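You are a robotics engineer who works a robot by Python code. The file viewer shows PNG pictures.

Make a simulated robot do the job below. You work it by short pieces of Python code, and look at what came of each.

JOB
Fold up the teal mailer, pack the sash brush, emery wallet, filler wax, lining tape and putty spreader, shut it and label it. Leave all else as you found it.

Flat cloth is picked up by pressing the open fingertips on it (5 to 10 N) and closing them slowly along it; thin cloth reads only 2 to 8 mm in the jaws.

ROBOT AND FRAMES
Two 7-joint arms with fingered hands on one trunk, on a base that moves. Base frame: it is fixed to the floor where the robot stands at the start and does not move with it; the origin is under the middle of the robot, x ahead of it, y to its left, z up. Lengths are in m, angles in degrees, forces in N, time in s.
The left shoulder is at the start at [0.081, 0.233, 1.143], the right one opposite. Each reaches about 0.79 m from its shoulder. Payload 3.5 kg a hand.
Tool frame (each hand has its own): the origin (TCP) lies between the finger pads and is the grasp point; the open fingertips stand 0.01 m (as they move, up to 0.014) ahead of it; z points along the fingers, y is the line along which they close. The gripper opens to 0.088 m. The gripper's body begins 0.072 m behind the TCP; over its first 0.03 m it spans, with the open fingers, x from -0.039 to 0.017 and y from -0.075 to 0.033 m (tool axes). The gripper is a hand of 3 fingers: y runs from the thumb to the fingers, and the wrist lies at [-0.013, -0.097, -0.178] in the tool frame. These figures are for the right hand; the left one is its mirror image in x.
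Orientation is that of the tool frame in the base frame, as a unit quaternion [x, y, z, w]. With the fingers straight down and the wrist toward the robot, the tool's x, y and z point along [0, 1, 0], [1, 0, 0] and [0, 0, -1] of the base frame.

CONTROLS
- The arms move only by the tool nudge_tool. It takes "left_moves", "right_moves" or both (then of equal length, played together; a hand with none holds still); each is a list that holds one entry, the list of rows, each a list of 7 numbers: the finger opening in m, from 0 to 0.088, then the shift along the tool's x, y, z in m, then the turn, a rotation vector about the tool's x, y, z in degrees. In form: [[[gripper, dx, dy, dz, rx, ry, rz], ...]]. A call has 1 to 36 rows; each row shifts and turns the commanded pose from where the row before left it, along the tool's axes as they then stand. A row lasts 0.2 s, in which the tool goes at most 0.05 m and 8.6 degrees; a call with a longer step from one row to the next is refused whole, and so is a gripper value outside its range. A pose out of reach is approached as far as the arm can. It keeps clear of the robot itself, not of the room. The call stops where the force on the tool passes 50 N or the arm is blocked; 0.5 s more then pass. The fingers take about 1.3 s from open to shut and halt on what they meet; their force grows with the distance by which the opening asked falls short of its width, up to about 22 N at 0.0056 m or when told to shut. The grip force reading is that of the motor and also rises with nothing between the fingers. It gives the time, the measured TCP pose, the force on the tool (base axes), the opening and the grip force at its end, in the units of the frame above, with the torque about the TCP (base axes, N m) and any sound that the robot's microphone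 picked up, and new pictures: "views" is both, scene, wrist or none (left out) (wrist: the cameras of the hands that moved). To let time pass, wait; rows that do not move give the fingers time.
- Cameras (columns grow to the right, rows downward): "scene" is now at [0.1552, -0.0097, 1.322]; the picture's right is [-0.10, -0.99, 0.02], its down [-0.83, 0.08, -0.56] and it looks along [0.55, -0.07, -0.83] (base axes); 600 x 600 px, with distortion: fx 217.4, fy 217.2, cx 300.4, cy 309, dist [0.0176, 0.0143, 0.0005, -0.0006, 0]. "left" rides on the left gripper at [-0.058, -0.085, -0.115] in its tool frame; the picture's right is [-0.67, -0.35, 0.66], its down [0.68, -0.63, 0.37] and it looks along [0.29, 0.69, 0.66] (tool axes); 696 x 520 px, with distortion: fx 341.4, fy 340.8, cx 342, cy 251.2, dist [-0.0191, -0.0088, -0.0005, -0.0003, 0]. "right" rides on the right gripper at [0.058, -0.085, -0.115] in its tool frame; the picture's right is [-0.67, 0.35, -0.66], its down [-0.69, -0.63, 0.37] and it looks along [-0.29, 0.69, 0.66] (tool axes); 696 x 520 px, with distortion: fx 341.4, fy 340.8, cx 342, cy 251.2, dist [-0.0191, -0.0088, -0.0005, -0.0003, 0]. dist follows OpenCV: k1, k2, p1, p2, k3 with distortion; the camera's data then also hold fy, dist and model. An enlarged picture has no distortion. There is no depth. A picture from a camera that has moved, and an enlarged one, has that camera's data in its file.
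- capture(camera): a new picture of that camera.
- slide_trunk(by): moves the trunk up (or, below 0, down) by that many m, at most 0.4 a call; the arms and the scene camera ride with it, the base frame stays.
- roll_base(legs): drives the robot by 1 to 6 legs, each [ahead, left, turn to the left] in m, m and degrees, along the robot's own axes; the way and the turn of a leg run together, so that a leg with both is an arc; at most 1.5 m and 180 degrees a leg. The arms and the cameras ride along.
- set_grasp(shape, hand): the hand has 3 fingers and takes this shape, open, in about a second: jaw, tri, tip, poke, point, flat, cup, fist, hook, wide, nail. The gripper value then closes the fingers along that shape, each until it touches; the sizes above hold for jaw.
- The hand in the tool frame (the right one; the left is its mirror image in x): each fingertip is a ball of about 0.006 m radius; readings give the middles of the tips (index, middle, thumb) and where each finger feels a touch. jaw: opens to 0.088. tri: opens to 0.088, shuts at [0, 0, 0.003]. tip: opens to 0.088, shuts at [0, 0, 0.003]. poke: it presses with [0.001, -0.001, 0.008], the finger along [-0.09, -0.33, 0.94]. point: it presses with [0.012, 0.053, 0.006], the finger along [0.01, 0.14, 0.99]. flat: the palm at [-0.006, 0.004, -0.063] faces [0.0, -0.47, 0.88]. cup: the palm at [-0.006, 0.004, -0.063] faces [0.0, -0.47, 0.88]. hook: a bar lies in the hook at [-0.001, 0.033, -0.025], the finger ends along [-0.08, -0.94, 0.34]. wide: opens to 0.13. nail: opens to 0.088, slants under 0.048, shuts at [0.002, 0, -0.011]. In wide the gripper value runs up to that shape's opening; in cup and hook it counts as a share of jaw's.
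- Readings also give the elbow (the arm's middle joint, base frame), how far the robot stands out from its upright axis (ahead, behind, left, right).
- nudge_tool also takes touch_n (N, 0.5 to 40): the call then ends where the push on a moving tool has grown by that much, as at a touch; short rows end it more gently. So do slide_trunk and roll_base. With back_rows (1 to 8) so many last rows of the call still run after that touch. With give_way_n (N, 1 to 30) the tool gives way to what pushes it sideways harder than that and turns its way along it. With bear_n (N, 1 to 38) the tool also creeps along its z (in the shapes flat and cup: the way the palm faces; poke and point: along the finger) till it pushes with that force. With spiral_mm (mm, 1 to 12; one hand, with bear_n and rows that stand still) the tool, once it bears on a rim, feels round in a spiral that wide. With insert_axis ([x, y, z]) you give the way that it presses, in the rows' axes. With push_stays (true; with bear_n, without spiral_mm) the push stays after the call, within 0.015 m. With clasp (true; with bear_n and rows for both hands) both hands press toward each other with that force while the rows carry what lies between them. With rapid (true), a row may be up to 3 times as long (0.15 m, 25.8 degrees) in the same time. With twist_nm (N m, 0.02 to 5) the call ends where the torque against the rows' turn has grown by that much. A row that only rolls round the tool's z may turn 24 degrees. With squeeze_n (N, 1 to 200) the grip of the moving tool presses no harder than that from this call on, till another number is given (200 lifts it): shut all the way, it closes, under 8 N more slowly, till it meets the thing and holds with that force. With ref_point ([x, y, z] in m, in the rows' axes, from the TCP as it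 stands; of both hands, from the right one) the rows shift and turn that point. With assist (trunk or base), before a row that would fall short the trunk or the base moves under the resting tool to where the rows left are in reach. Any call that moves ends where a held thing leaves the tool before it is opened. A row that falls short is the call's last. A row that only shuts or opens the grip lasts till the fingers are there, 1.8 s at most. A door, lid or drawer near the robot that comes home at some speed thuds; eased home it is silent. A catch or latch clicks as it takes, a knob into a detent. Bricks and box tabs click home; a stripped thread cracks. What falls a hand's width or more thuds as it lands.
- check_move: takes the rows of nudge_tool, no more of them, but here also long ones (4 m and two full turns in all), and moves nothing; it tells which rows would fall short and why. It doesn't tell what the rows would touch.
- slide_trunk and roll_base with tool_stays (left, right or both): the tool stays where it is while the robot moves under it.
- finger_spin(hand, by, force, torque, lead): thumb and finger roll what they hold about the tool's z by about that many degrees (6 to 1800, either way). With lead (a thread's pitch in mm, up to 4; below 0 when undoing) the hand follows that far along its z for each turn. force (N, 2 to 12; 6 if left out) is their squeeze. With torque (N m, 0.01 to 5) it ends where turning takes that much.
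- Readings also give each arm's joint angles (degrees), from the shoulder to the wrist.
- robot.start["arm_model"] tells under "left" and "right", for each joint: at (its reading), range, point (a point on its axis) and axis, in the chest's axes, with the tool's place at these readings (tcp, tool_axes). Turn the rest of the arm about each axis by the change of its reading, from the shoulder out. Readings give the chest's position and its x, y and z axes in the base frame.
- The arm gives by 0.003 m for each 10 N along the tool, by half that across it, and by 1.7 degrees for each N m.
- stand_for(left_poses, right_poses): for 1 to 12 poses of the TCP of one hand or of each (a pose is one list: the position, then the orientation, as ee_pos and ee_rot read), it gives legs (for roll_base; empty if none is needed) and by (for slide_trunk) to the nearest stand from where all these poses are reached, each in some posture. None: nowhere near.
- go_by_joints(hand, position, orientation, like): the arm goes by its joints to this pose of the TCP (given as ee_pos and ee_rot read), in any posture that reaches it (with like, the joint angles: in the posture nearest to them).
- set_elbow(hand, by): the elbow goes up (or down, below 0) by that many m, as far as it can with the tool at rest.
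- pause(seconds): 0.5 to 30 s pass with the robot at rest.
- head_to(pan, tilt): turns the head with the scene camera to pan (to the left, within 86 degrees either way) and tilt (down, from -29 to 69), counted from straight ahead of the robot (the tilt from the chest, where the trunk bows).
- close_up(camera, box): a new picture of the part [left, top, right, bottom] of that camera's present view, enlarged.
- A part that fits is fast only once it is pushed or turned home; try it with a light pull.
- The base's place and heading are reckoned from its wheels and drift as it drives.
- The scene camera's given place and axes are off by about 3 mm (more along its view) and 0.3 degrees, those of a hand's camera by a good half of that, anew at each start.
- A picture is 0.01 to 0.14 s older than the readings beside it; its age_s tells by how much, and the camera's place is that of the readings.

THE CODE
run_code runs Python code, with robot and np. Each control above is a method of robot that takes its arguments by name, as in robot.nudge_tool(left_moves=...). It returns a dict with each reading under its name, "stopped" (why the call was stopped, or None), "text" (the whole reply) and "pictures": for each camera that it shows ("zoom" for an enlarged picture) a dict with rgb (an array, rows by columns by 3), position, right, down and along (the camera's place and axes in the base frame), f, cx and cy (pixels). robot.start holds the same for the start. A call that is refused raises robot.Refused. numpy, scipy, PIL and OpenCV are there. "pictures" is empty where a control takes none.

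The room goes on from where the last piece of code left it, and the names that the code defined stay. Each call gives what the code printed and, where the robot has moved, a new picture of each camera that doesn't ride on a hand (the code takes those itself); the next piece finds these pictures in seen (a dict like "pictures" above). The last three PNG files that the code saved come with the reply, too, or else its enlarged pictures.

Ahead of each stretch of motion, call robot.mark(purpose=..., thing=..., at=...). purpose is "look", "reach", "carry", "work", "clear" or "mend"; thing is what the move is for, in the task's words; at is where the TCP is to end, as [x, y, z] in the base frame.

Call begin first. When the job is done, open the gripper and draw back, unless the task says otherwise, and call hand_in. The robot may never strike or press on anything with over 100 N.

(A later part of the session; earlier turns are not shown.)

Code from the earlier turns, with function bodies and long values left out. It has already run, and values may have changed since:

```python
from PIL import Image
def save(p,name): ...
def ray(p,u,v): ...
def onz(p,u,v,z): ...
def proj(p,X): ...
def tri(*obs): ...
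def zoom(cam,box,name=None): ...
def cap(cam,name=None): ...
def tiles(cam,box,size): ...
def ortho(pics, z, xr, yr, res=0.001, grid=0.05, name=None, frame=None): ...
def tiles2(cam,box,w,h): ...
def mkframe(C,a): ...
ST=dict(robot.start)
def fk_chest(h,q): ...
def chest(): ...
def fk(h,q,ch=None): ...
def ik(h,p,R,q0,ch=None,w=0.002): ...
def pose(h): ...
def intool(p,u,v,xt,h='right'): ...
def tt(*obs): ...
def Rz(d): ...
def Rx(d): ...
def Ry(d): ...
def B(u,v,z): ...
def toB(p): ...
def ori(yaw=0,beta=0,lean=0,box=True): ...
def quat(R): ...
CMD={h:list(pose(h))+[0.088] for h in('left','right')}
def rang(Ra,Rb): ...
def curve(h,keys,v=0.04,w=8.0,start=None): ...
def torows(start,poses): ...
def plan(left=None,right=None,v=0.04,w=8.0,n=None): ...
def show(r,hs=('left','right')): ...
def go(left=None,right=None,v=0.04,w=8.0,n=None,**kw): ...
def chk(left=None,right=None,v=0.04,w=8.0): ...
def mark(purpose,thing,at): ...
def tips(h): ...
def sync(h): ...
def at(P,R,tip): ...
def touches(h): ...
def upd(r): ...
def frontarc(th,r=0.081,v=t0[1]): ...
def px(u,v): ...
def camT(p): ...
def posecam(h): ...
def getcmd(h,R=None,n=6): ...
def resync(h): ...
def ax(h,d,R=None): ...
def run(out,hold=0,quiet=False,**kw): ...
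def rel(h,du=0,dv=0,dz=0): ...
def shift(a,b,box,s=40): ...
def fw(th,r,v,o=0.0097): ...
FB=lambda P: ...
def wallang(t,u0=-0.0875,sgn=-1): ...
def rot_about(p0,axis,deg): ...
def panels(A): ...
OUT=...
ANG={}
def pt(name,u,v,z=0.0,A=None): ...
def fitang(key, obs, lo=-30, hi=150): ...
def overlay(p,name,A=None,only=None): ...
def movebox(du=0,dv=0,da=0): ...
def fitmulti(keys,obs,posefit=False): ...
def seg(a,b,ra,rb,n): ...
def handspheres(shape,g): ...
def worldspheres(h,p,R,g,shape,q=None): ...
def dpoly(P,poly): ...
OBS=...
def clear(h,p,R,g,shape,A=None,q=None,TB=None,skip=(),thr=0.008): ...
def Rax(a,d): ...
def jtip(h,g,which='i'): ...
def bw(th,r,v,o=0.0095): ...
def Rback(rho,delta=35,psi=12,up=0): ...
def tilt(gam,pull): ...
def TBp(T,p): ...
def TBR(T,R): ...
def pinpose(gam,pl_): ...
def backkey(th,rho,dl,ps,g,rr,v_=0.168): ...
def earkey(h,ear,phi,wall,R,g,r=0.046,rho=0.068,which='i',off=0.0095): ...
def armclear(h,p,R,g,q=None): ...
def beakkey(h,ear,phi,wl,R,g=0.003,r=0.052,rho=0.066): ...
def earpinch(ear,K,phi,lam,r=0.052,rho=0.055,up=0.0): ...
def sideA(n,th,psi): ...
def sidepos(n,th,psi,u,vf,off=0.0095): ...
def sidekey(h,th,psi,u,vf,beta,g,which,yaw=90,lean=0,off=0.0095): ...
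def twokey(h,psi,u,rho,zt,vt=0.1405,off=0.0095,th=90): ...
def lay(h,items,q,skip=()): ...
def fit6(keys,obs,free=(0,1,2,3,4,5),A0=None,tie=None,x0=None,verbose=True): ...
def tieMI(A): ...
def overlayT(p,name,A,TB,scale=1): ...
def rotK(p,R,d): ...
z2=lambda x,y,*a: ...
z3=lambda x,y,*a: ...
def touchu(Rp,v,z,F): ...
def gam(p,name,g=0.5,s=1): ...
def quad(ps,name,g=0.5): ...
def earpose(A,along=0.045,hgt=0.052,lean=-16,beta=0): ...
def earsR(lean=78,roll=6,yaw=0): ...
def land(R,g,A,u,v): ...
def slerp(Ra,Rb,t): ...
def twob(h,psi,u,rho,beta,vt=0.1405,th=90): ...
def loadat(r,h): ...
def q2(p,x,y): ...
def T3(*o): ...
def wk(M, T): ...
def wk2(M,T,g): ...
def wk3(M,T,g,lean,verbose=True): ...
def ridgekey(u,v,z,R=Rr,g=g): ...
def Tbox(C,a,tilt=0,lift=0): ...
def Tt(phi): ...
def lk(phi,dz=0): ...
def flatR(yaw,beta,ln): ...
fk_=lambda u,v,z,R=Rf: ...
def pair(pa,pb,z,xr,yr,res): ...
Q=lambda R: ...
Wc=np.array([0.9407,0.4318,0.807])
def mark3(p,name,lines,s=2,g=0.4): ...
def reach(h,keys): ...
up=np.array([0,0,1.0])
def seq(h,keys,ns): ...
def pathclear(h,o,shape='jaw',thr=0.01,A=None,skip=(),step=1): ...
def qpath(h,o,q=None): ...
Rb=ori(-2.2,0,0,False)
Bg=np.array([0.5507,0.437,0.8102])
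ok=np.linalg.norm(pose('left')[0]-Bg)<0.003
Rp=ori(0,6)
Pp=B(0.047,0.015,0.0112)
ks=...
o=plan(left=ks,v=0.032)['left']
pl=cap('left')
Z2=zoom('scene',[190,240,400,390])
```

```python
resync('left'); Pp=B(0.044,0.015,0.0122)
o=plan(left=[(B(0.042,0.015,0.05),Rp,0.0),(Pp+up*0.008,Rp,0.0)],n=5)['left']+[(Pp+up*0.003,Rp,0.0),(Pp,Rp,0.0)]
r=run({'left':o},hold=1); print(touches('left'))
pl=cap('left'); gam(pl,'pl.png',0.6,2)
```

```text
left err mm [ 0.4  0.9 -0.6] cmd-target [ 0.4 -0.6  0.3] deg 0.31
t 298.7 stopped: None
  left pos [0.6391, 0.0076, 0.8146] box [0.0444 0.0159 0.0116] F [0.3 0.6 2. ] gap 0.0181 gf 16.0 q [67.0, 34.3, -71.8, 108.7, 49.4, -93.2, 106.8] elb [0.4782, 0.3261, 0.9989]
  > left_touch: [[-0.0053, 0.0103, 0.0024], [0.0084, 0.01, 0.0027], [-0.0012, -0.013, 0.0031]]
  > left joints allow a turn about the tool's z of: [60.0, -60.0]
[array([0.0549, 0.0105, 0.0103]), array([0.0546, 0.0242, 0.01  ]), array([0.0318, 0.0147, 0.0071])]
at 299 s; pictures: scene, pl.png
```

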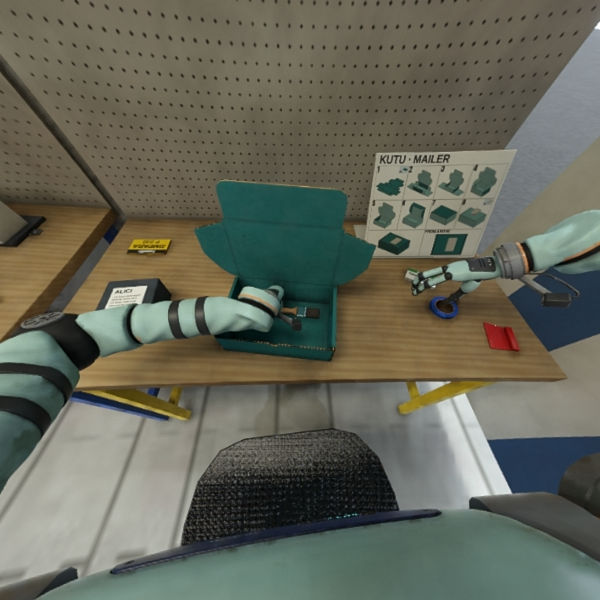

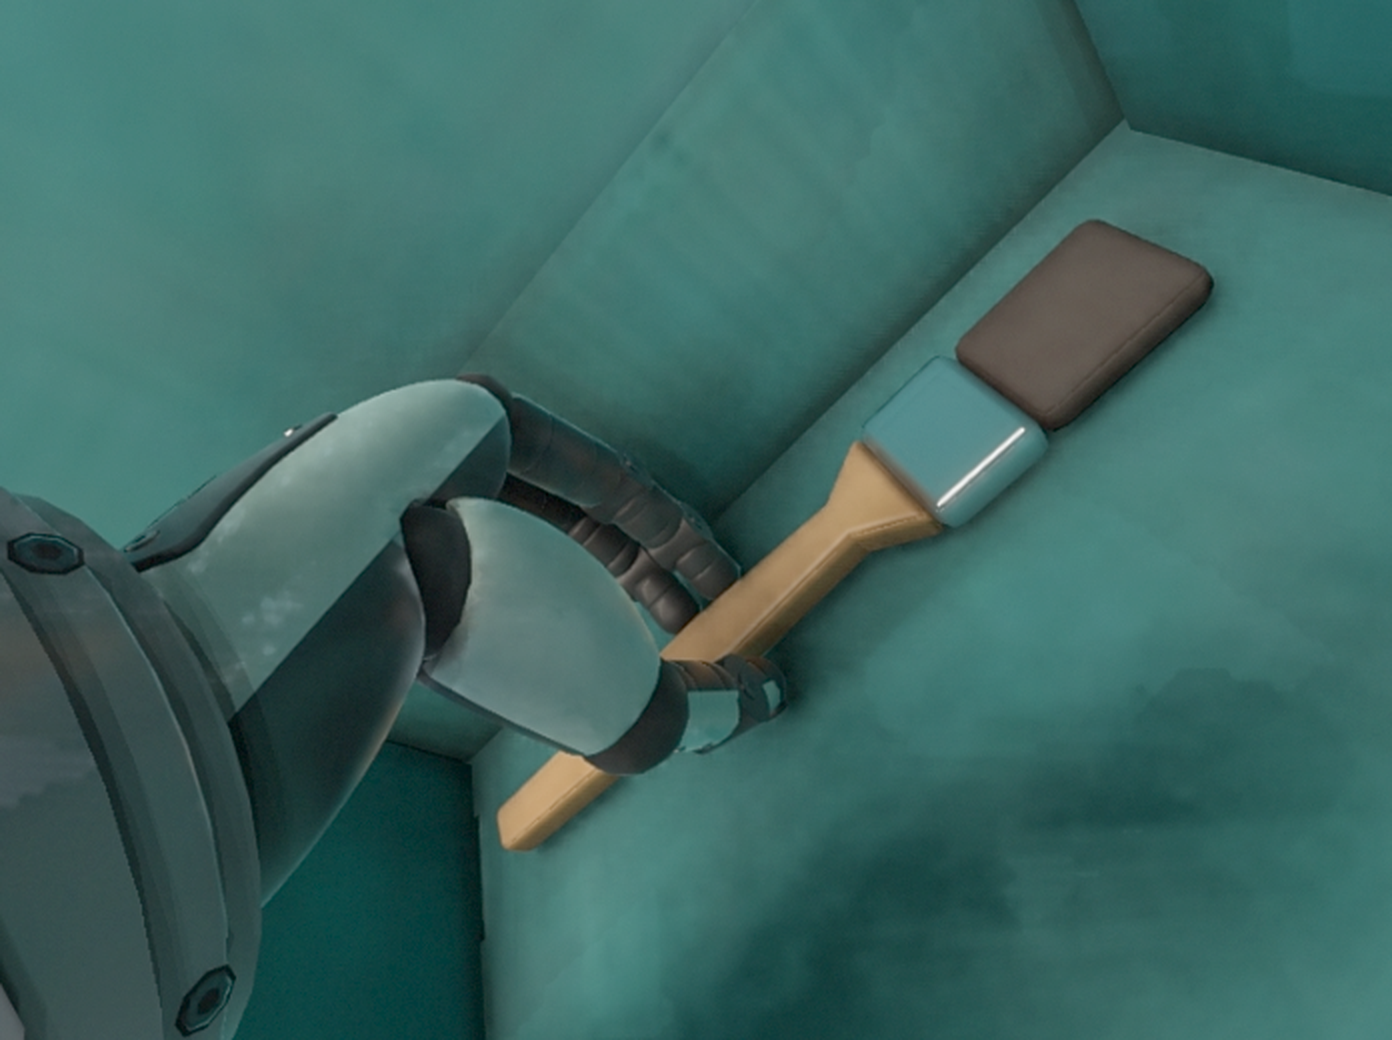

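```python
p0=CMD['left'][0]
mark('clear','sash brush',B(0.02,0.04,0.12))
ks=[(B(0.040,0.016,0.04),Rp,0.032),(B(0.025,0.025,0.10),Rp,0.036),(B(-0.005,0.13,0.145),ori(3,3),0.05),(np.array([0.605,0.27,0.96]),ori(2,0,0,False),0.07),(np.array([0.62,0.38,0.96]),ori(9,0,0,False),0.084)]
o=[(p0+up*0.0007,Rp,0.032)]*3; c0=CMD['left']; CMD['left']=list(o[-1]); o+=plan(left=ks,v=0.035)['left']; CMD['left']=c0
pathclear('left',o,thr=0.008,skip=('base','table'))
print(robot.check_move(left_moves=[torows(CMD['left'],o)])['text'][:150])
r=run({'left':o},squeeze_n=200)
Z2=zoom('scene',[190,240,400,390])
mark('reach','emery wallet',Wc)
r=upd(robot.roll_base(legs=[[0.05,0.078,-13]])); print(r['text'])
```

```text
left 0 [0.639 0.006 0.816] [(4.4, 'mmid', 'K'), (7.0, 'mprox', 'K'), (7.2, 'imid', 'K')] 0.0
left 1 [0.639 0.006 0.816] [(4.4, 'mmid', 'K'), (7.0, 'mprox', 'K'), (7.2, 'imid', 'K')] 0.0
left 2 [0.639 0.006 0.816] [(4.4, 'mmid', 'K'), (7.0, 'mprox', 'K'), (7.2, 'imid', 'K')] 0.0
left q end [ 53. 101. -48. 122.  84. -65.  77.]
every row is in reach
left fingertips at the last pose, as now bent (base frame): [[0.635, 0.378, 0.955], [0.633, 0.392, 0.955], [0.605, 0.378, 0.956]
  left err mm [-2.1 -1.  -4.4] cmd-target [ 0.7  0.8 -2. ] deg 0.14
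t 304.0 stopped: None
  left pos [0.6177, 0.3795, 0.9556] box [-0.0531  0.3754  0.1526] F [0.3 0.9 0.4] gap 0.0811 gf 0.1 q [51.2, 102.0, -46.6, 123.0, 82.9, -64.8, 78.0] elb [0.2776, 0.5269, 1.1903]
  > left joints allow a turn about the tool's z of: [110.0, -60.0]
time: 305.7
left_ee_pos: [0.7485, 0.3368, 0.9546]
left_ee_rot: [0.73, 0.684, 0.0, 0.0]
left_wrist_force: [-0.4, -1.2, 0.4]
left_wrist_torque: [0.01, -0.01, -0.02]
left_finger_gap: 0.0811
left_grasp_force: 0.0
left_shape: jaw
left_fingertips: [[-0.0055, 0.0482, 0.0036], [0.0092, 0.0474, 0.0023], [-0.0002, -0.0491, 0.0019]]
left_joint angles: [51.3, 102.0, -46.6, 122.9, 82.9, -64.7, 77.9]
left_elbow: [0.4497, 0.5516, 1.1918]
right_ee_pos: [0.5358, -0.3476, 0.9403]
right_ee_rot: [0.245, 0.962, 0.118, 0.029]
right_wrist_force: [-0.2, 0.4, 0.1]
right_wrist_torque: [0.0, -0.01, 0.01]
right_finger_gap: 0.0665
right_grasp_force: 0.0
right_shape: jaw
right_fingertips: [[0.0046, 0.0383, 0.0041], [-0.0092, 0.0392, 0.0032], [0.0004, -0.0401, 0.0035]]
right_joint angles: [116.9, 102.7, -132.3, 107.2, -30.2, 54.8, 68.3]
right_elbow: [0.2268, -0.4651, 1.2264]
trunk travel left (down, up): [-0.206, 0.249]
robot x, y, heading: [0.2002, 0.0687, -12.6]
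stands out: [0.54, 0.259, 0.602, 0.583]
chest position: [0.2227, 0.067, 1.1276]
chest axes: [[0.9618, -0.2171, -0.1668], [0.2199, 0.9755, -0.0011], [0.1629, -0.0356, 0.986]]
head pan, tilt: [-5.9, 46.7]
at 306 s; pictures: scene, 1593_zoom.png
```

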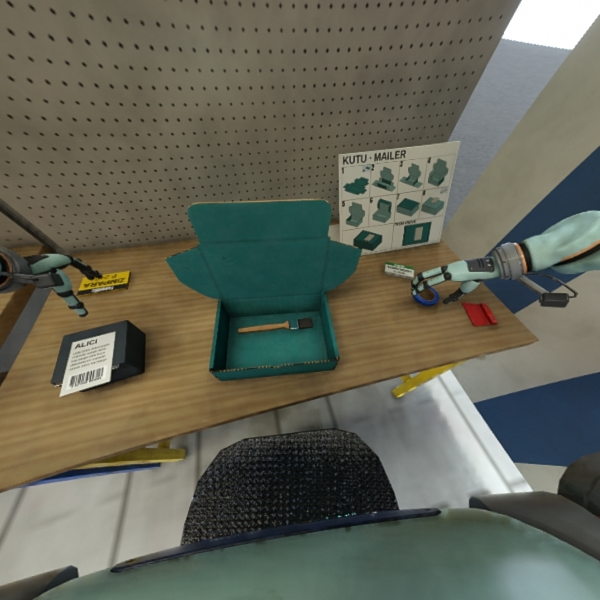

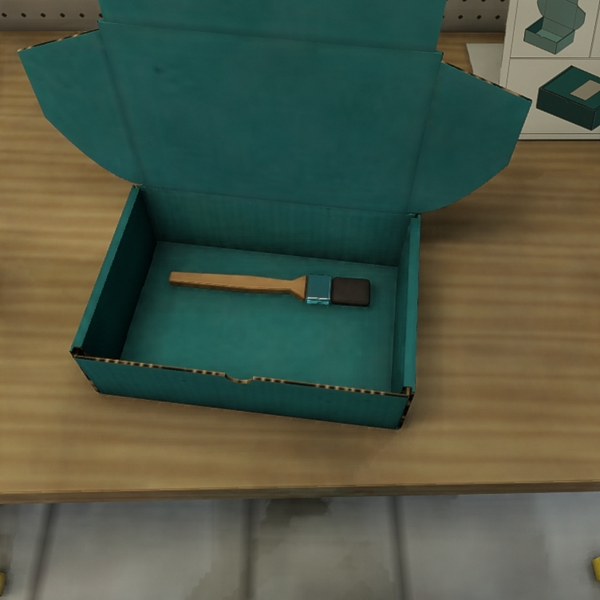

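```python
for h in('left','right'):
    CMD[h][0],CMD[h][1]=pose(h); resync(h); print(h,CMD[h][0]-pose(h)[0],fk(h,np.array(ST[h+'_joint angles']))[0]-pose(h)[0])
Z2=zoom('scene',[160,190,370,400]); gam(Z2,'z2.png',0.6,2)
zw=zoom('scene',[70,245,140,315]); pl=cap('left')
pair([zw],[pl],0.807,(0.88,1.0),(0.34,0.52),0.00022).save('1.png')
zt=zoom('scene',[375,245,455,325]); zs=zoom('scene',[450,285,510,345])
ortho([zt,zs],0.815,(0.44,0.78),(-0.64,-0.36),0.0004,grid=0.02,name='2.png'); gam(Z2,'z2.png',0.6,2); Image.open('1.png').save('1b.png')
```

```text
left [-0.0007  0.0003  0.0017] [-0.0014  0.0033  0.0028]
right [-0.0015 -0.0009  0.0004] [-0.0015  0.0028  0.0019]
at 306 s; pictures: scene, 2.png, z2.png, 1b.png
```

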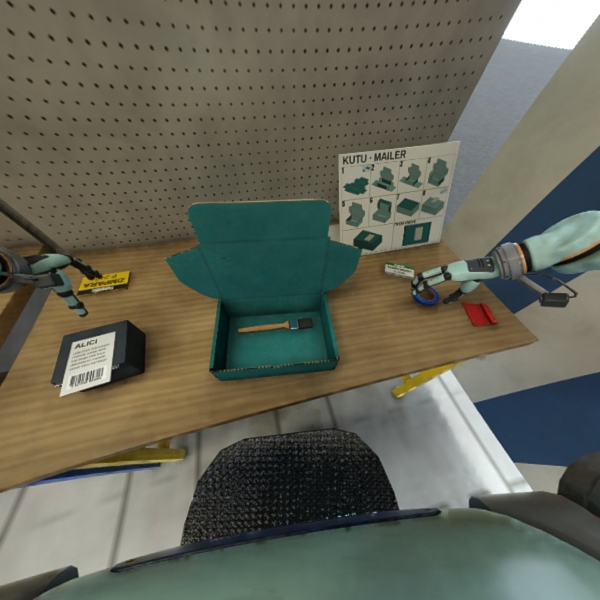

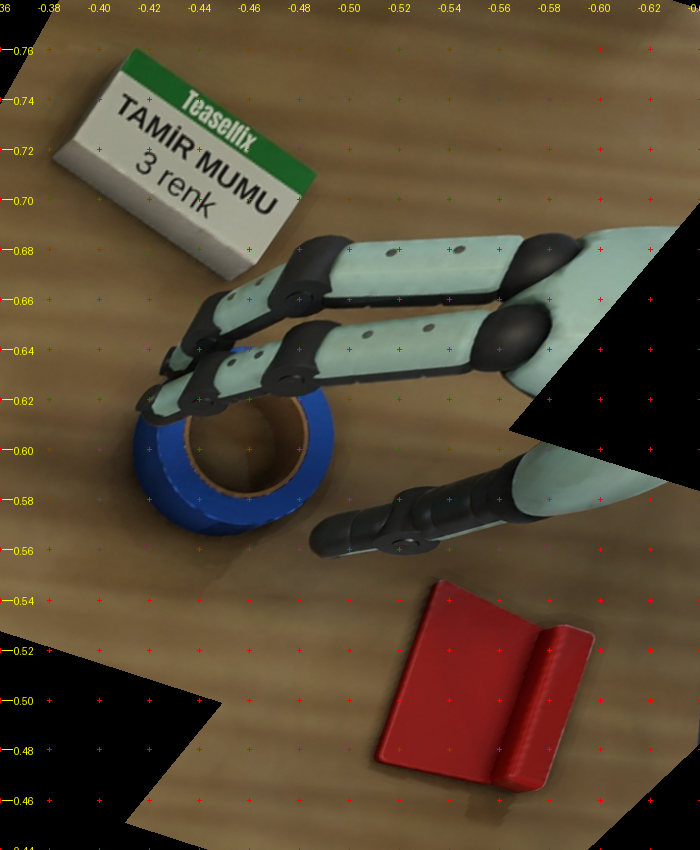

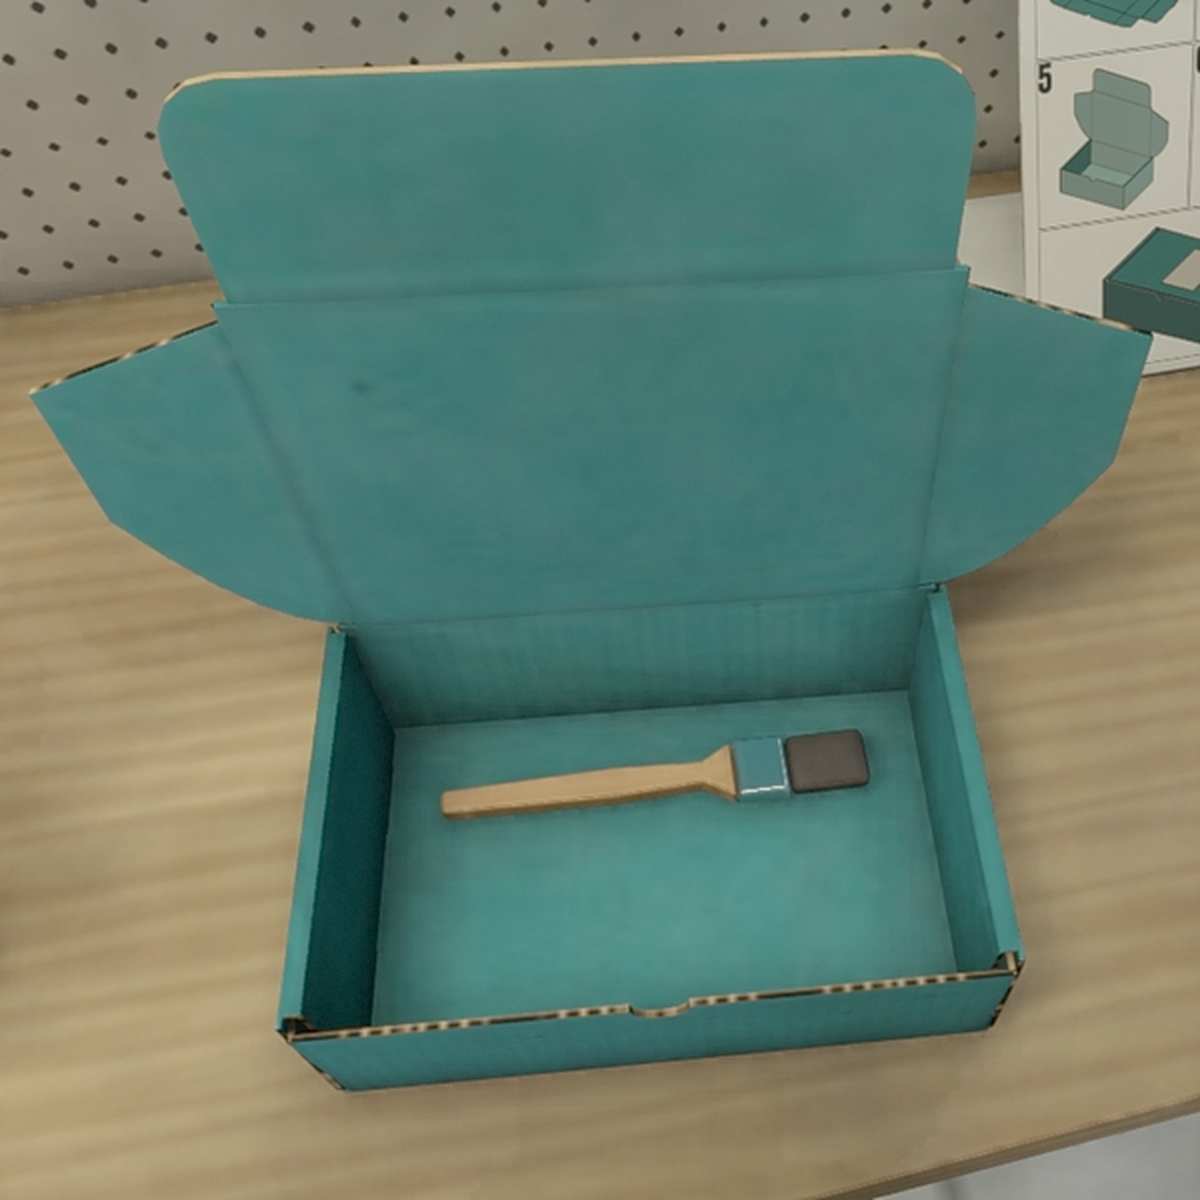

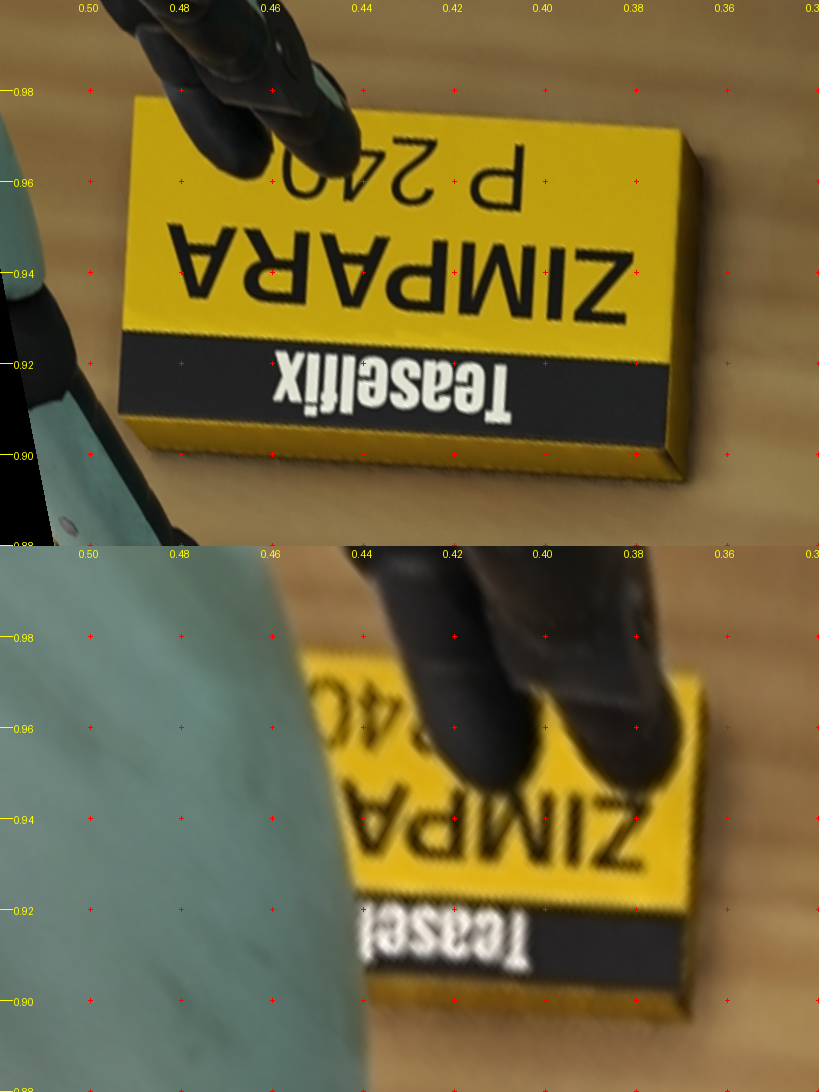

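```python
obs=[z2(347,1090,'F',-0.0875,0.13,-0.003),z2(1012,972,'F',-0.168,-0.13,-0.0015),z2(291,1037,'F',-0.168,0.13,-0.0015),z2(938,584,'K',0.168,-0.13),z2(907,690,'K',0.089,-0.125),z2(396,728,'K',0.089,0.125),z2(989,1028,'F',-0.0875,-0.13,-0.003),
 z2(215,306,'lid',0.338,0.122),z2(969,268,'lid',0.338,-0.122),z2(1150,337,'WR',0.307,-0.194),z2(31,396,'WL',0.307,0.194)]
A,TB=fit6(['F','K','lid','WR','WL'],obs,free=(0,1,5))
ANG.update({k:float(A[k]) for k in('F','K','lid','WR','WL')}); movebox(TB[0,3],TB[1,3],np.degrees(np.arctan2(TB[1,0],TB[0,0])))
print('brush',[toB(onz(Z2,x/2,y/2,0.813)).round(3) for x,y in((443,802),(862,732),(868,780),(735,742),(738,795))])
OBS.pop('brush',None)
Wc=np.array([0.9405,0.431,0.807]); Rw=ori(-3.5,0,0,False)
ks=[(np.array([0.87,0.40,0.925]),Rw,0.088),(Wc+[-0.004,0,0.055],Rw,0.088),(Wc+[0,0,0.03],Rw,0.088)]
o=plan(left=ks,v=0.028)['left']; pathclear('left',o,thr=0.02)
print(robot.check_move(left_moves=[torows(CMD['left'],o+[(Wc,Rw,0.088)])])['text'][:150])
r=run({'left':o},hold=1); print(tips('left').round(4))
pl=cap('left'); zw=zoom('scene',[70,245,140,315]); gam(pl,'pl.png',0.8,2)
pair([zw],[pl],0.807,(0.88,1.0),(0.34,0.52),0.00022).save('1b.png')
```

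```text
{'F': 86.7, 'K': 88.4, 'lid': 1.3, 'WR': 2.5, 'WL': 1.3} pose mm/deg [ 6.9  0.6  0.   0.   0.  -0.9] 
res [[2.9, 1.1], [0.9, -0.4], [-0.8, 0.1], [-1.2, 0.2], [0.9, -1.6], [1.0, -1.6], [-3.1, 2.1], [-0.2, 0.0], [-0.8, -0.0], [2.2, -0.4], [-1.5, -0.3]]
box {'C': array([0.5992, 0.0004, 0.803 ]), 'a': np.float64(-12.735818638182064)}
brush [array([0.036, 0.099, 0.01 ]), array([ 0.056, -0.097,  0.01 ]), array([ 0.03 , -0.096,  0.01 ]), array([ 0.056, -0.036,  0.01 ]), array([ 0.027, -0.036,  0.01 ])]
left q end [ 58.  65. -48.  52.  89. -52.  22.]
every row is in reach
left fingertips at the last pose, as now bent (base frame): [[0.988, 0.423, 0.804], [0.988, 0.437, 0.804], [0.893, 0.434, 0.805]
  left err mm [-0.3  0.7  0.8] cmd-target [-0.   0.4  0.6] deg 0.23
t 308.2 stopped: None
  left pos [0.9404, 0.4317, 0.8378] box [0.2377 0.4959 0.0348] F [ 0.2  0.3 -0.6] gap 0.0823 gf 0.0 q [57.5, 65.1, -46.9, 52.4, 89.6, -52.6, 21.6] elb [0.5568, 0.4682, 1.0636]
  > left joints allow a turn about the tool's z of: [30.0, -80.0]
[[0.9881 0.4231 0.8342]
 [0.9907 0.4373 0.835 ]
 [0.8904 0.4344 0.8366]]
at 308 s; pictures: scene, a_.png, b_.png, 1b.png
```

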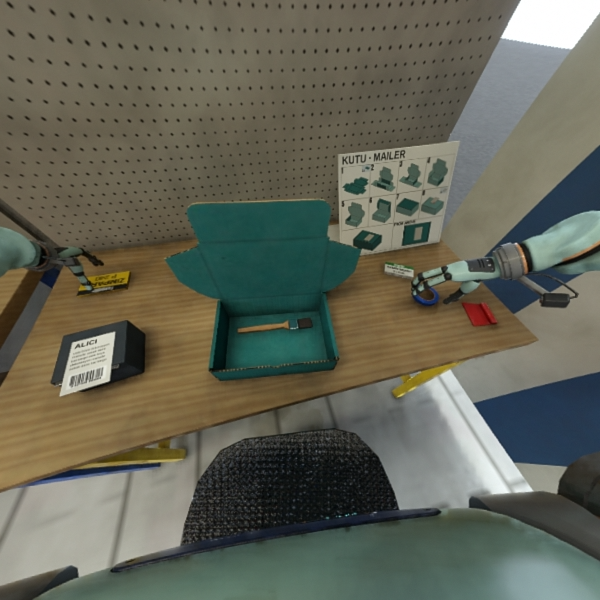

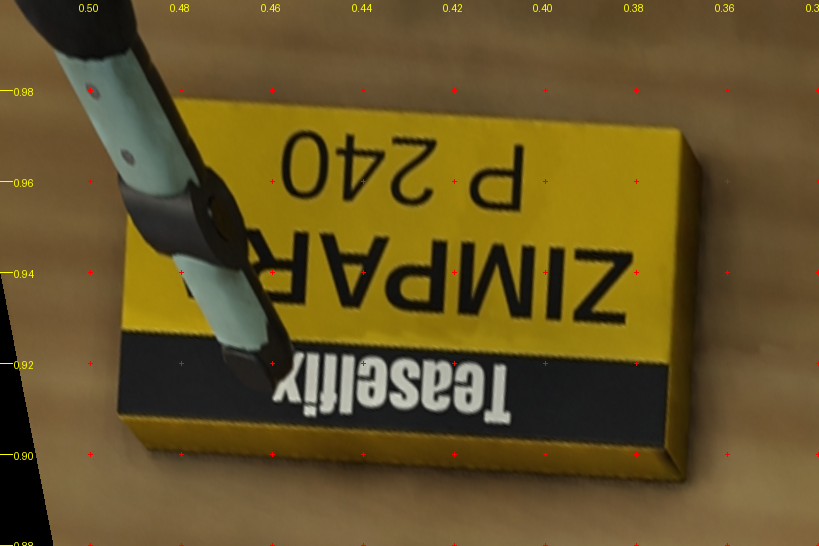

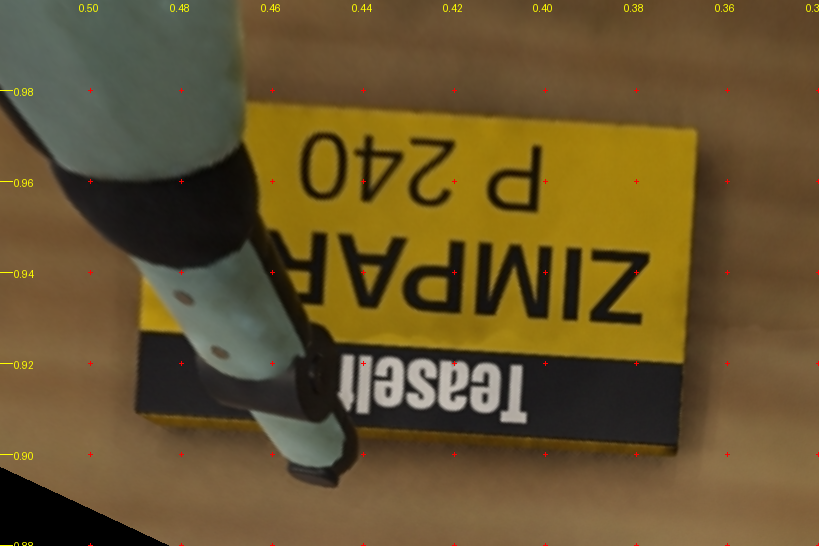

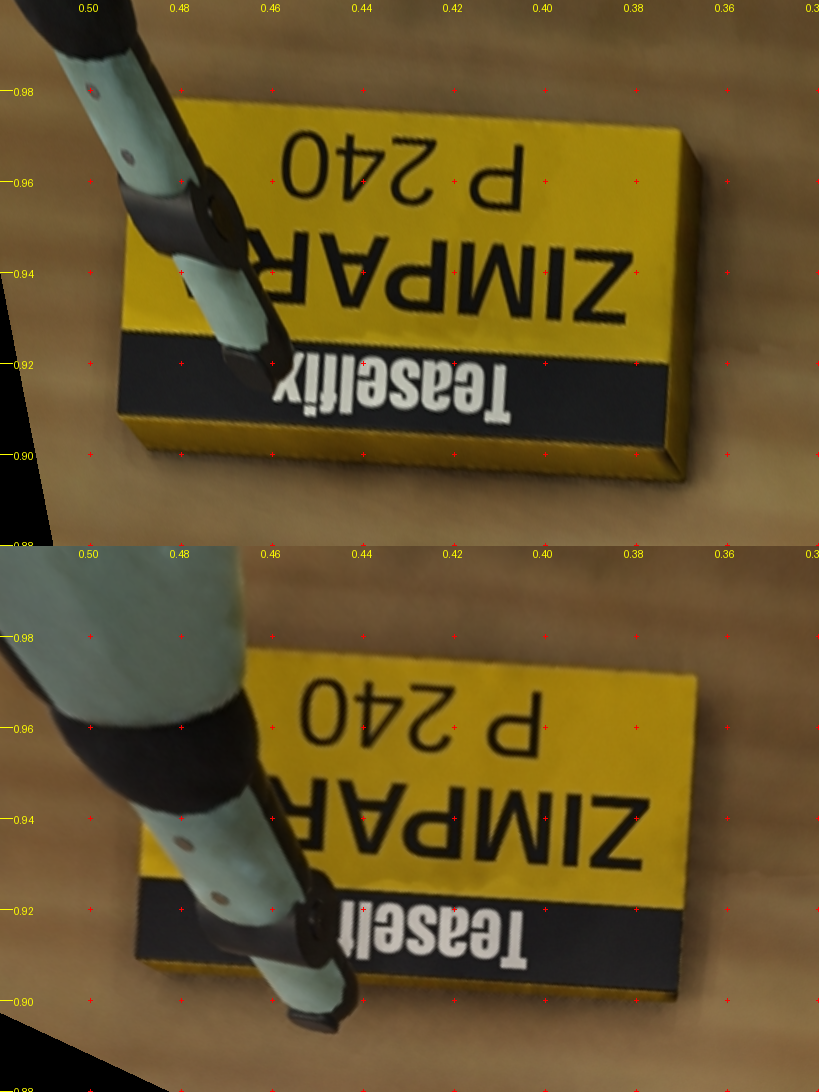

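```python
Rw=ori(-3.5,0.7,0,False); Wg=np.array([0.9405,0.4275,0.8065])
r=go(left=[(Wg+up*0.012,Rw,0.088)],n=3,quiet=True)
r=go(left=[(Wg,Rw,0.088)],n=4,touch_n=3); print(tips('left').round(4),touches('left'))
```

```text
left err mm [-0.1 -0.2  2.7] cmd-target [0.1 0.1 2.2] deg 0.19
t 310.9 stopped: stopped in row 4 (left hand): the force on the tool changed by as much as was asked; the commanded pose now lies on the row's line, as far along as the tool got
  left pos [0.9404, 0.4273, 0.8092] box [0.2387 0.4916 0.0062] F [-0.5 -0.2  0.6] gap 0.0823 gf 0.1 q [55.7, 62.2, -46.9, 50.0, 87.2, -48.1, 19.9] elb [0.5591, 0.4618, 1.0473]
  > left joints allow a turn about the tool's z of: [20.0, -70.0]
  > stopped in row 4 (left hand): the force on the tool changed by as much as was asked; the commanded pose now lies on the row's line, as far along as the tool got
[[0.9882 0.4187 0.8063]
 [0.9907 0.433  0.8071]
 [0.8904 0.4299 0.8073]] []
at 311 s; pictures: scene
```

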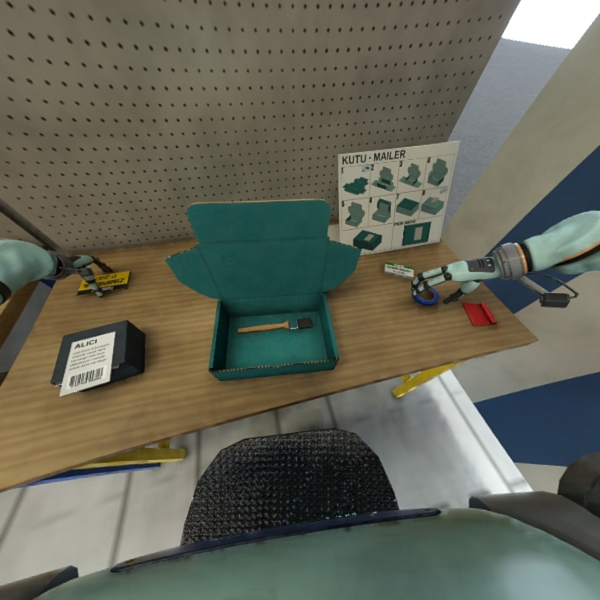

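```python
Wg=np.array([0.9405,0.4275,0.8078])
r=run({'left':[(Wg,Rw,0.088),(Wg,Rw,0.076),(Wg,Rw,0.055)]},hold=3,squeeze_n=14); print(tips('left').round(4),ST['left_fingertips'],ST['left_touch'])
pl=cap('left'); quad([zoom('left',[280,200,480,400]),zoom('scene',[70,255,130,315])],'q.png',0.7)
```

```text
left err mm [ 0.8 -1.1  2.6] cmd-target [-0.  -0.3 -0.3] deg 0.4
t 312.5 stopped: None
  left pos [0.941, 0.4263, 0.8104] box [0.2395 0.4907 0.0074] F [-0.8  0.2  4.9] gap 0.0741 gf 14.2 q [56.0, 62.1, -47.1, 49.9, 86.8, -48.6, 20.8] elb [0.5605, 0.461, 1.048]
  > left_mean force: [-0.64, 0.62, 3.93]
  > left_touch: [[-0.0046, 0.0375, 0.0023], [0.008, 0.0397, 0.007], [0.0009, -0.0358, 0.0038]]
  > right_mean force: [-0.27, 0.35, -0.14]
  > left joints allow a turn about the tool's z of: [20.0, -70.0]
[[0.9806 0.4193 0.8061]
 [0.9839 0.433  0.8068]
 [0.9039 0.4289 0.807 ]] [[-0.0048, 0.0399, 0.0046], [0.0091, 0.0424, 0.004], [0.0005, -0.0372, 0.0031]] [[-0.0046, 0.0375, 0.0023], [0.008, 0.0397, 0.007], [0.0009, -0.0358, 0.0038]]
at 313 s; pictures: scene, q.png
```

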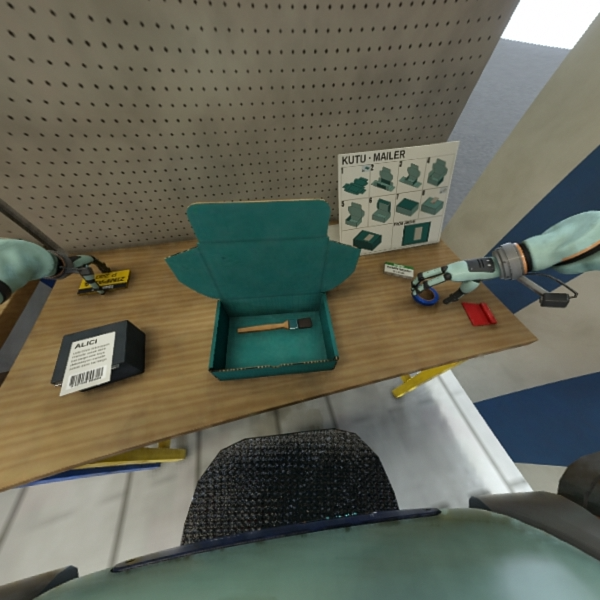

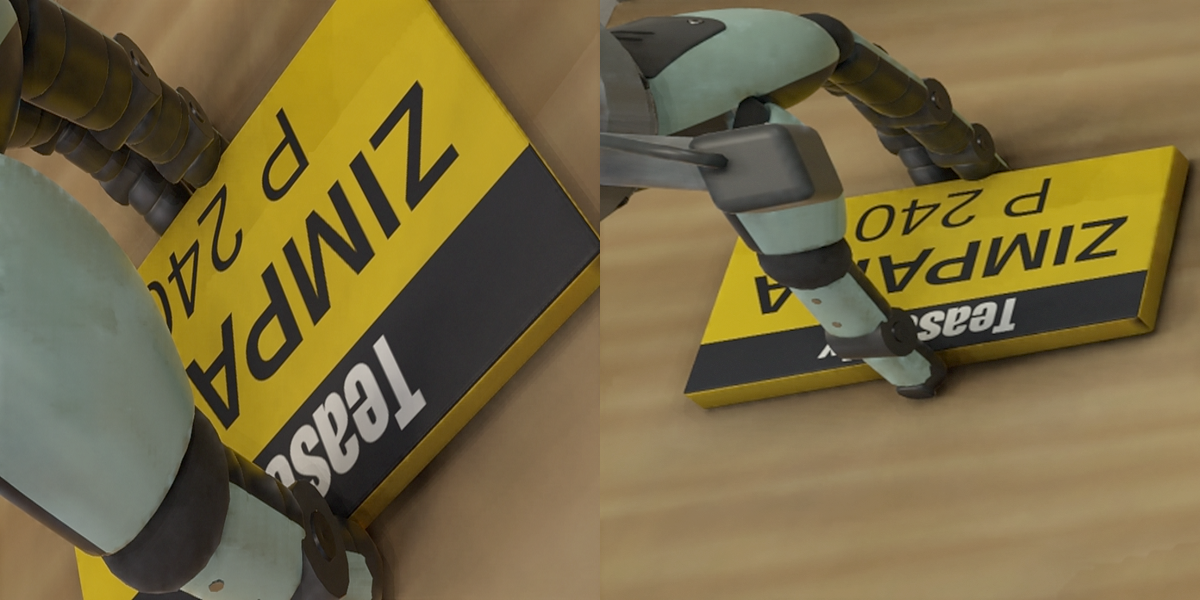

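```python
mark('carry','emery wallet',B(-0.02,0.045,0.012))
r=go(left=[(Wg+[0,0,0.008],Rw,0.055),(Wg+[-0.006,-0.002,0.03],Rw,0.055)],n=5,hold=1); print(ST['left_fingertips'],ST['left_touch'])
pl=cap('left'); zw=zoom('scene',[60,245,140,315]); quad([pl,zw],'q.png',0.7)
p,R=pose('left')
pair([zw],[pl],p[2]-0.0034,(0.87,1.0),(0.34,0.52),0.00022).save('1b.png'); quad([pl,zw],'q.png',0.7)
```

```text
left err mm [ 0.2 -0.4 -0.1] cmd-target [ 0.3 -0.2  0.1] deg 0.45
t 313.9 stopped: None
  left pos [0.9346, 0.4251, 0.8377] box [0.2335 0.4882 0.0347] F [ 0.3 -0.5  0.8] gap 0.0736 gf 14.0 q [55.7, 66.5, -46.8, 57.2, 86.4, -51.6, 26.5] elb [0.5505, 0.4762, 1.0617]
  > left_touch: [[-0.0051, 0.038, 0.0021], [0.0094, 0.0369, 0.0038], [-0.0006, -0.0334, 0.0022]]
  > left joints allow a turn about the tool's z of: [30.0, -80.0]
[[-0.0051, 0.0396, 0.0039], [0.0086, 0.0406, 0.0045], [-0.0001, -0.0369, 0.0044]] [[-0.0051, 0.038, 0.0021], [0.0094, 0.0369, 0.0038], [-0.0006, -0.0334, 0.0022]]
at 314 s; pictures: scene, b_.png, 1b.png, q.png
```

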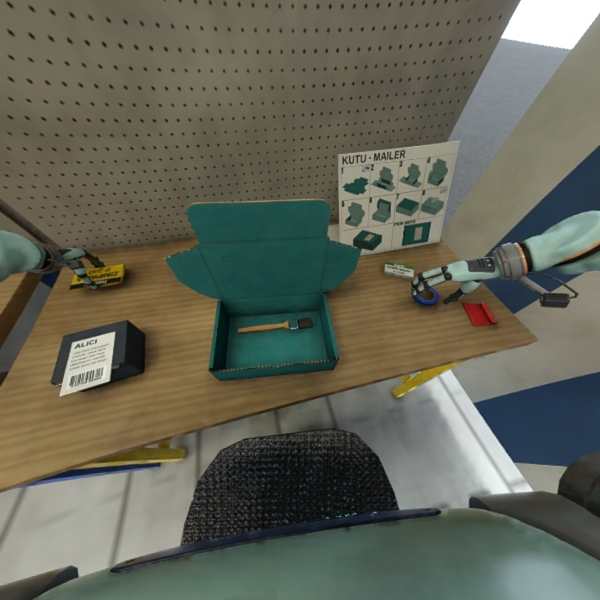

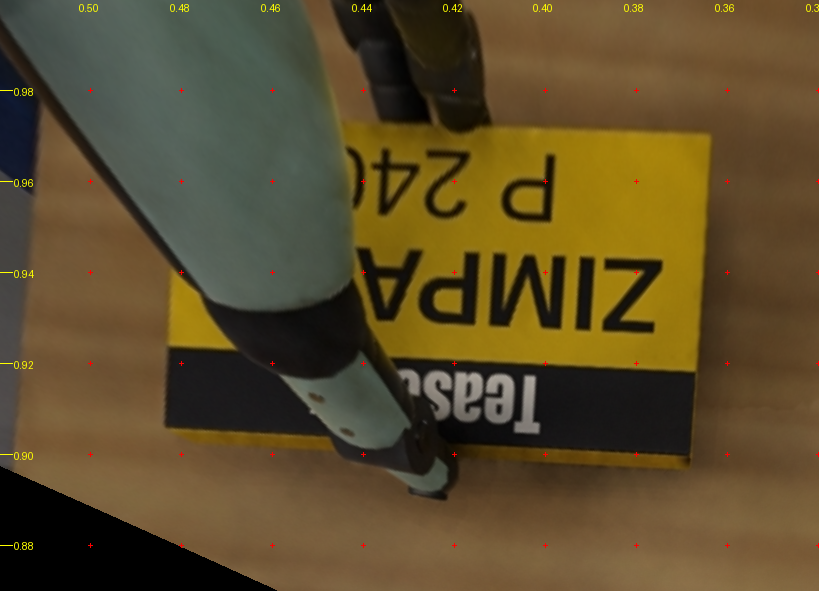

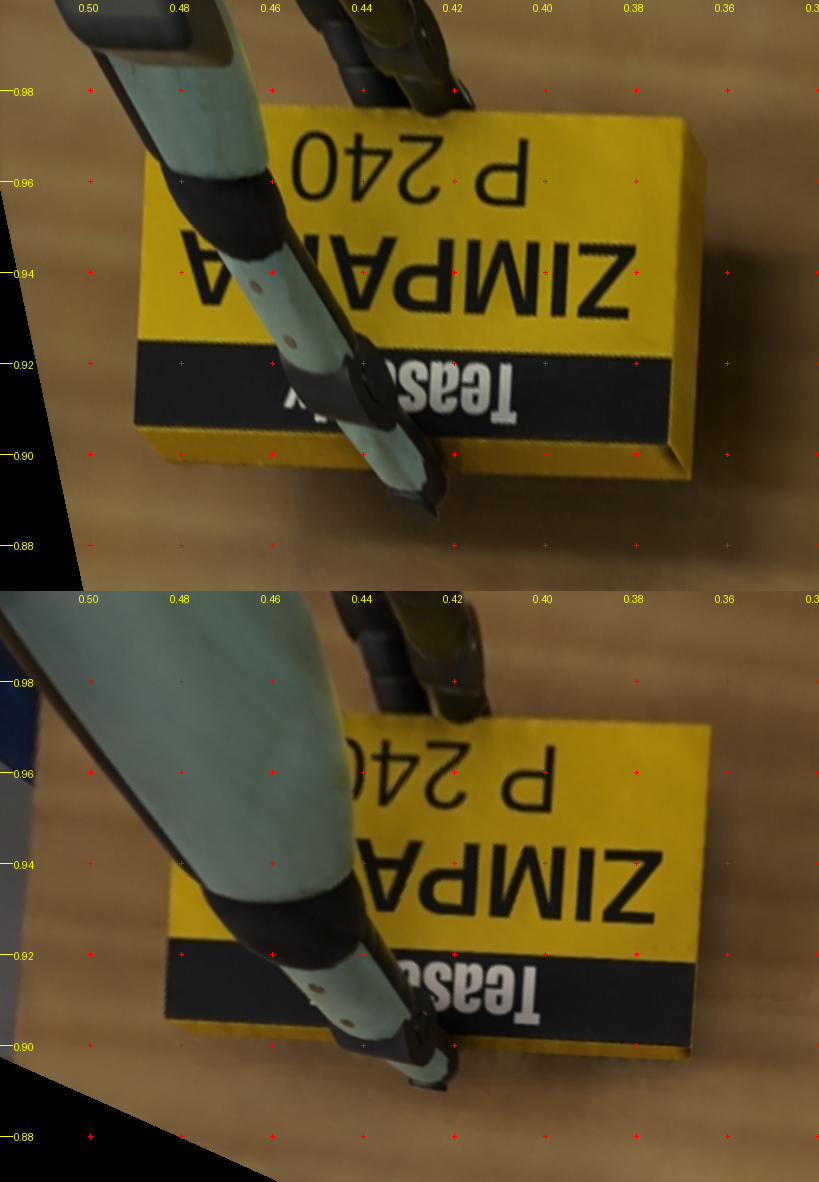

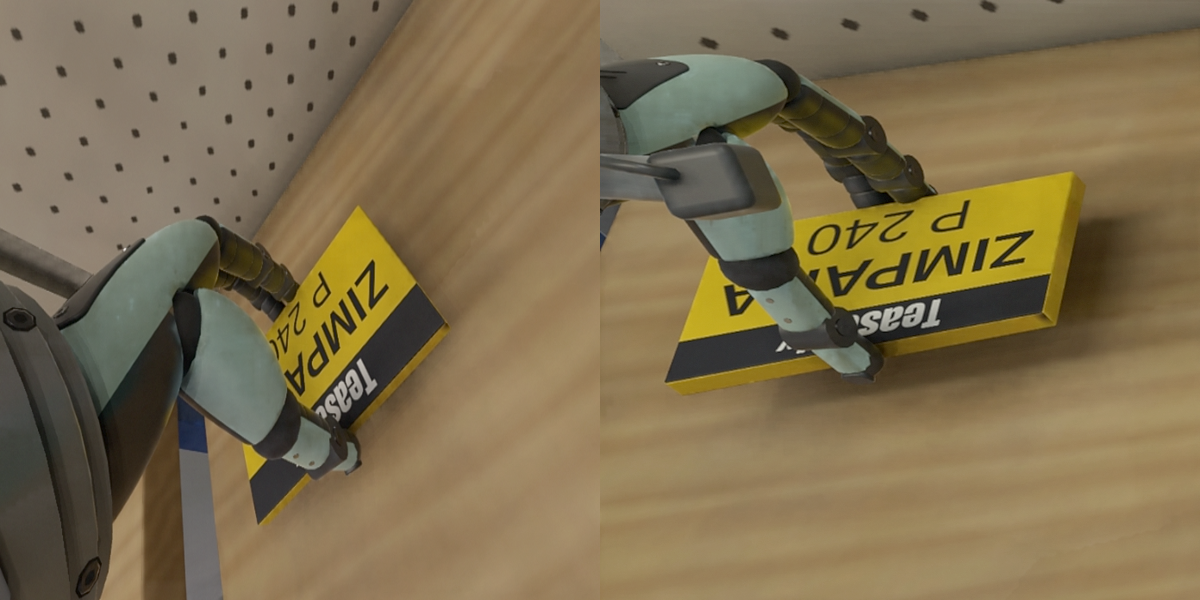

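```python
g=0.055; Rp=ori(-1,0.7)
ks=[(np.array([0.88,0.40,0.90]),ori(-4,0,0,False),g),(np.array([0.77,0.335,0.92]),ori(-6,-5,0,False),g),(np.array([0.66,0.255,0.92]),ori(-8,-14,0,False),g),(B(-0.015,0.14,0.115),ori(0,-12),g),(B(-0.024,0.045,0.108),ori(-1,-3),g),(B(-0.025,0.041,0.07),Rp,g)]
o=plan(left=ks,v=0.028)['left']; pathclear('left',[(p,R,0.072) for p,R,_ in o],thr=0.02)
def objclear(o,half,off,thr=0.015):
    G=np.array([[a,b,c] for a in np.linspace(-1,1,7) for b in np.linspace(-1,1,5) for c in(-1,1)])*half+off; T=panels(ANG)
    for i,(p,R,g) in enumerate(o):
        P=G@R.T+p; Pb=toB(P); res=[]
        for n,ol_ in OUT.items():
            d=dpoly((Pb-T[n][:3,3])@T[n][:3,:3],ol_).min()
            if d<thr: res.append((round(float(d),3),n))
        for n,(lo,hi) in OBS.items():
            d=np.linalg.norm(np.maximum(np.maximum(np.array(lo)-P,P-np.array(hi)),0),axis=1).min()
            if d<thr: res.append((round(float(d),3),n))
        if res: print(i,sorted(res)[:3])
objclear(o,[0.061,0.035,0.0035],[0,0.003,0.007])
print(len(o),robot.check_move(left_moves=[torows(CMD['left'],o+[(B(-0.026,0.041,0.011),Rp,g)])])['text'][:250]); print(qpath('left',o)[0][::3].round())
```

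```text
left 16 [0.617 0.145 0.918] [(16.4, 'itip', 'ML'), (17.5, 'itip', 'OL'), (19.5, 'itip', 'IL')] 0.0
left 17 [0.607 0.115 0.917] [(15.3, 'mtip', 'ML'), (16.5, 'mtip', 'IL'), (18.0, 'mtip', 'OL')] 0.0
left 21 [0.584 0.046 0.873] [(16.3, 'ttip', 'F'), (17.6, 'tmid', 'F')] 0.0
left q end [  77.   43.  -79.  136.   79. -125.  149.]
15 [(0.015, 'ML')]
16 [(0.015, 'ML')]
17 [(0.015, 'ML')]
22 every row is in reach
left fingertips at the last pose, as now bent (base frame): [[0.622, 0.03, 0.81], [0.626, 0.044, 0.81], [0.548, 0.053, 0.809]]
[[  55.   71.  -47.   66.   86.  -55.   33.]
 [  52.   83.  -47.   88.   86.  -61.   50.]
 [  51.   91.  -47.  108.   86.  -67.   66.]
 [  52.   94.  -48.  124.   88.  -75.   80.]
 [  58.   88.  -51.  135.   94.  -89.   96.]
 [  68.   73.  -58.  139.   94. -104.  115.]
 [  79.   54.  -69.  138.   93. -118.  138.]
 [  77.   43.  -79.  136.   79. -125.  149.]]
at 314 s; pictures: scene
```

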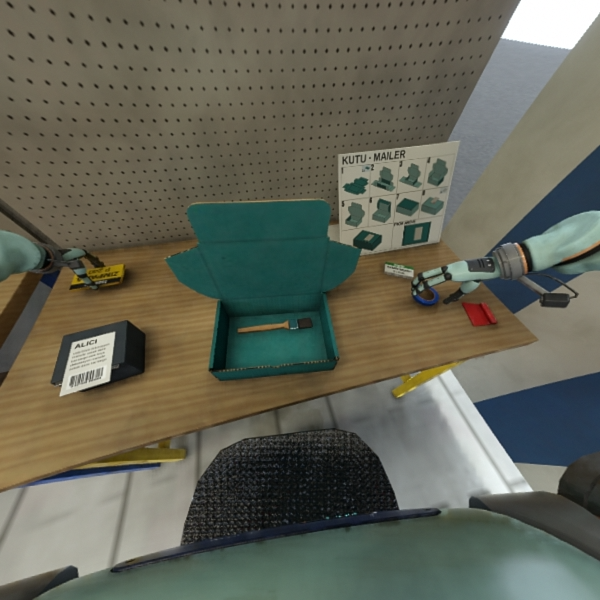

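```python
ks=[(np.array([0.88,0.40,0.90]),ori(-4,0,0,False),g),(np.array([0.77,0.335,0.925]),ori(-6,-5,0,False),g),(np.array([0.66,0.255,0.93]),ori(-8,-14,0,False),g),(B(-0.012,0.14,0.126),ori(0,-13),g),(B(-0.021,0.05,0.116),ori(-1,-5),g),(B(-0.024,0.041,0.095),Rp,g)]
o=plan(left=ks,v=0.026)['left']; print(robot.check_move(left_moves=[torows(CMD['left'],o)])['text'][:100])
r=run({'left':o},hold=1); print(ST['left_touch'])
pl=cap('left'); Z2=zoom('scene',[160,190,370,400]); quad([pl,Z2],'q.png',0.7)
```

```text
every row is in reach
left fingertips at the last pose, as now bent (base frame): [[0.624, 0.03, 0.8
  left err mm [ 0.8 -1.1  0.7] cmd-target [ 2.  -1.1  0.2] deg 0.13
t 319.8 stopped: None
  left pos [0.5854, 0.0445, 0.8987] box [-0.0232  0.0399  0.0957] F [-0.3 -0.1 -0.6] gap 0.0729 gf 14.7 q [82.5, 44.3, -78.1, 138.5, 85.1, -125.2, 151.5] elb [0.6226, 0.3353, 1.0945]
  > left_touch: [[-0.0052, 0.0372, 0.0031], [0.0087, 0.0373, 0.0041], [0.0, -0.0325, 0.0028]]
  > left joints allow a turn about the tool's z of: [340.0, -10.0]
[[-0.0052, 0.0372, 0.0031], [0.0087, 0.0373, 0.0041], [0.0, -0.0325, 0.0028]]
at 320 s; pictures: scene, q.png
```

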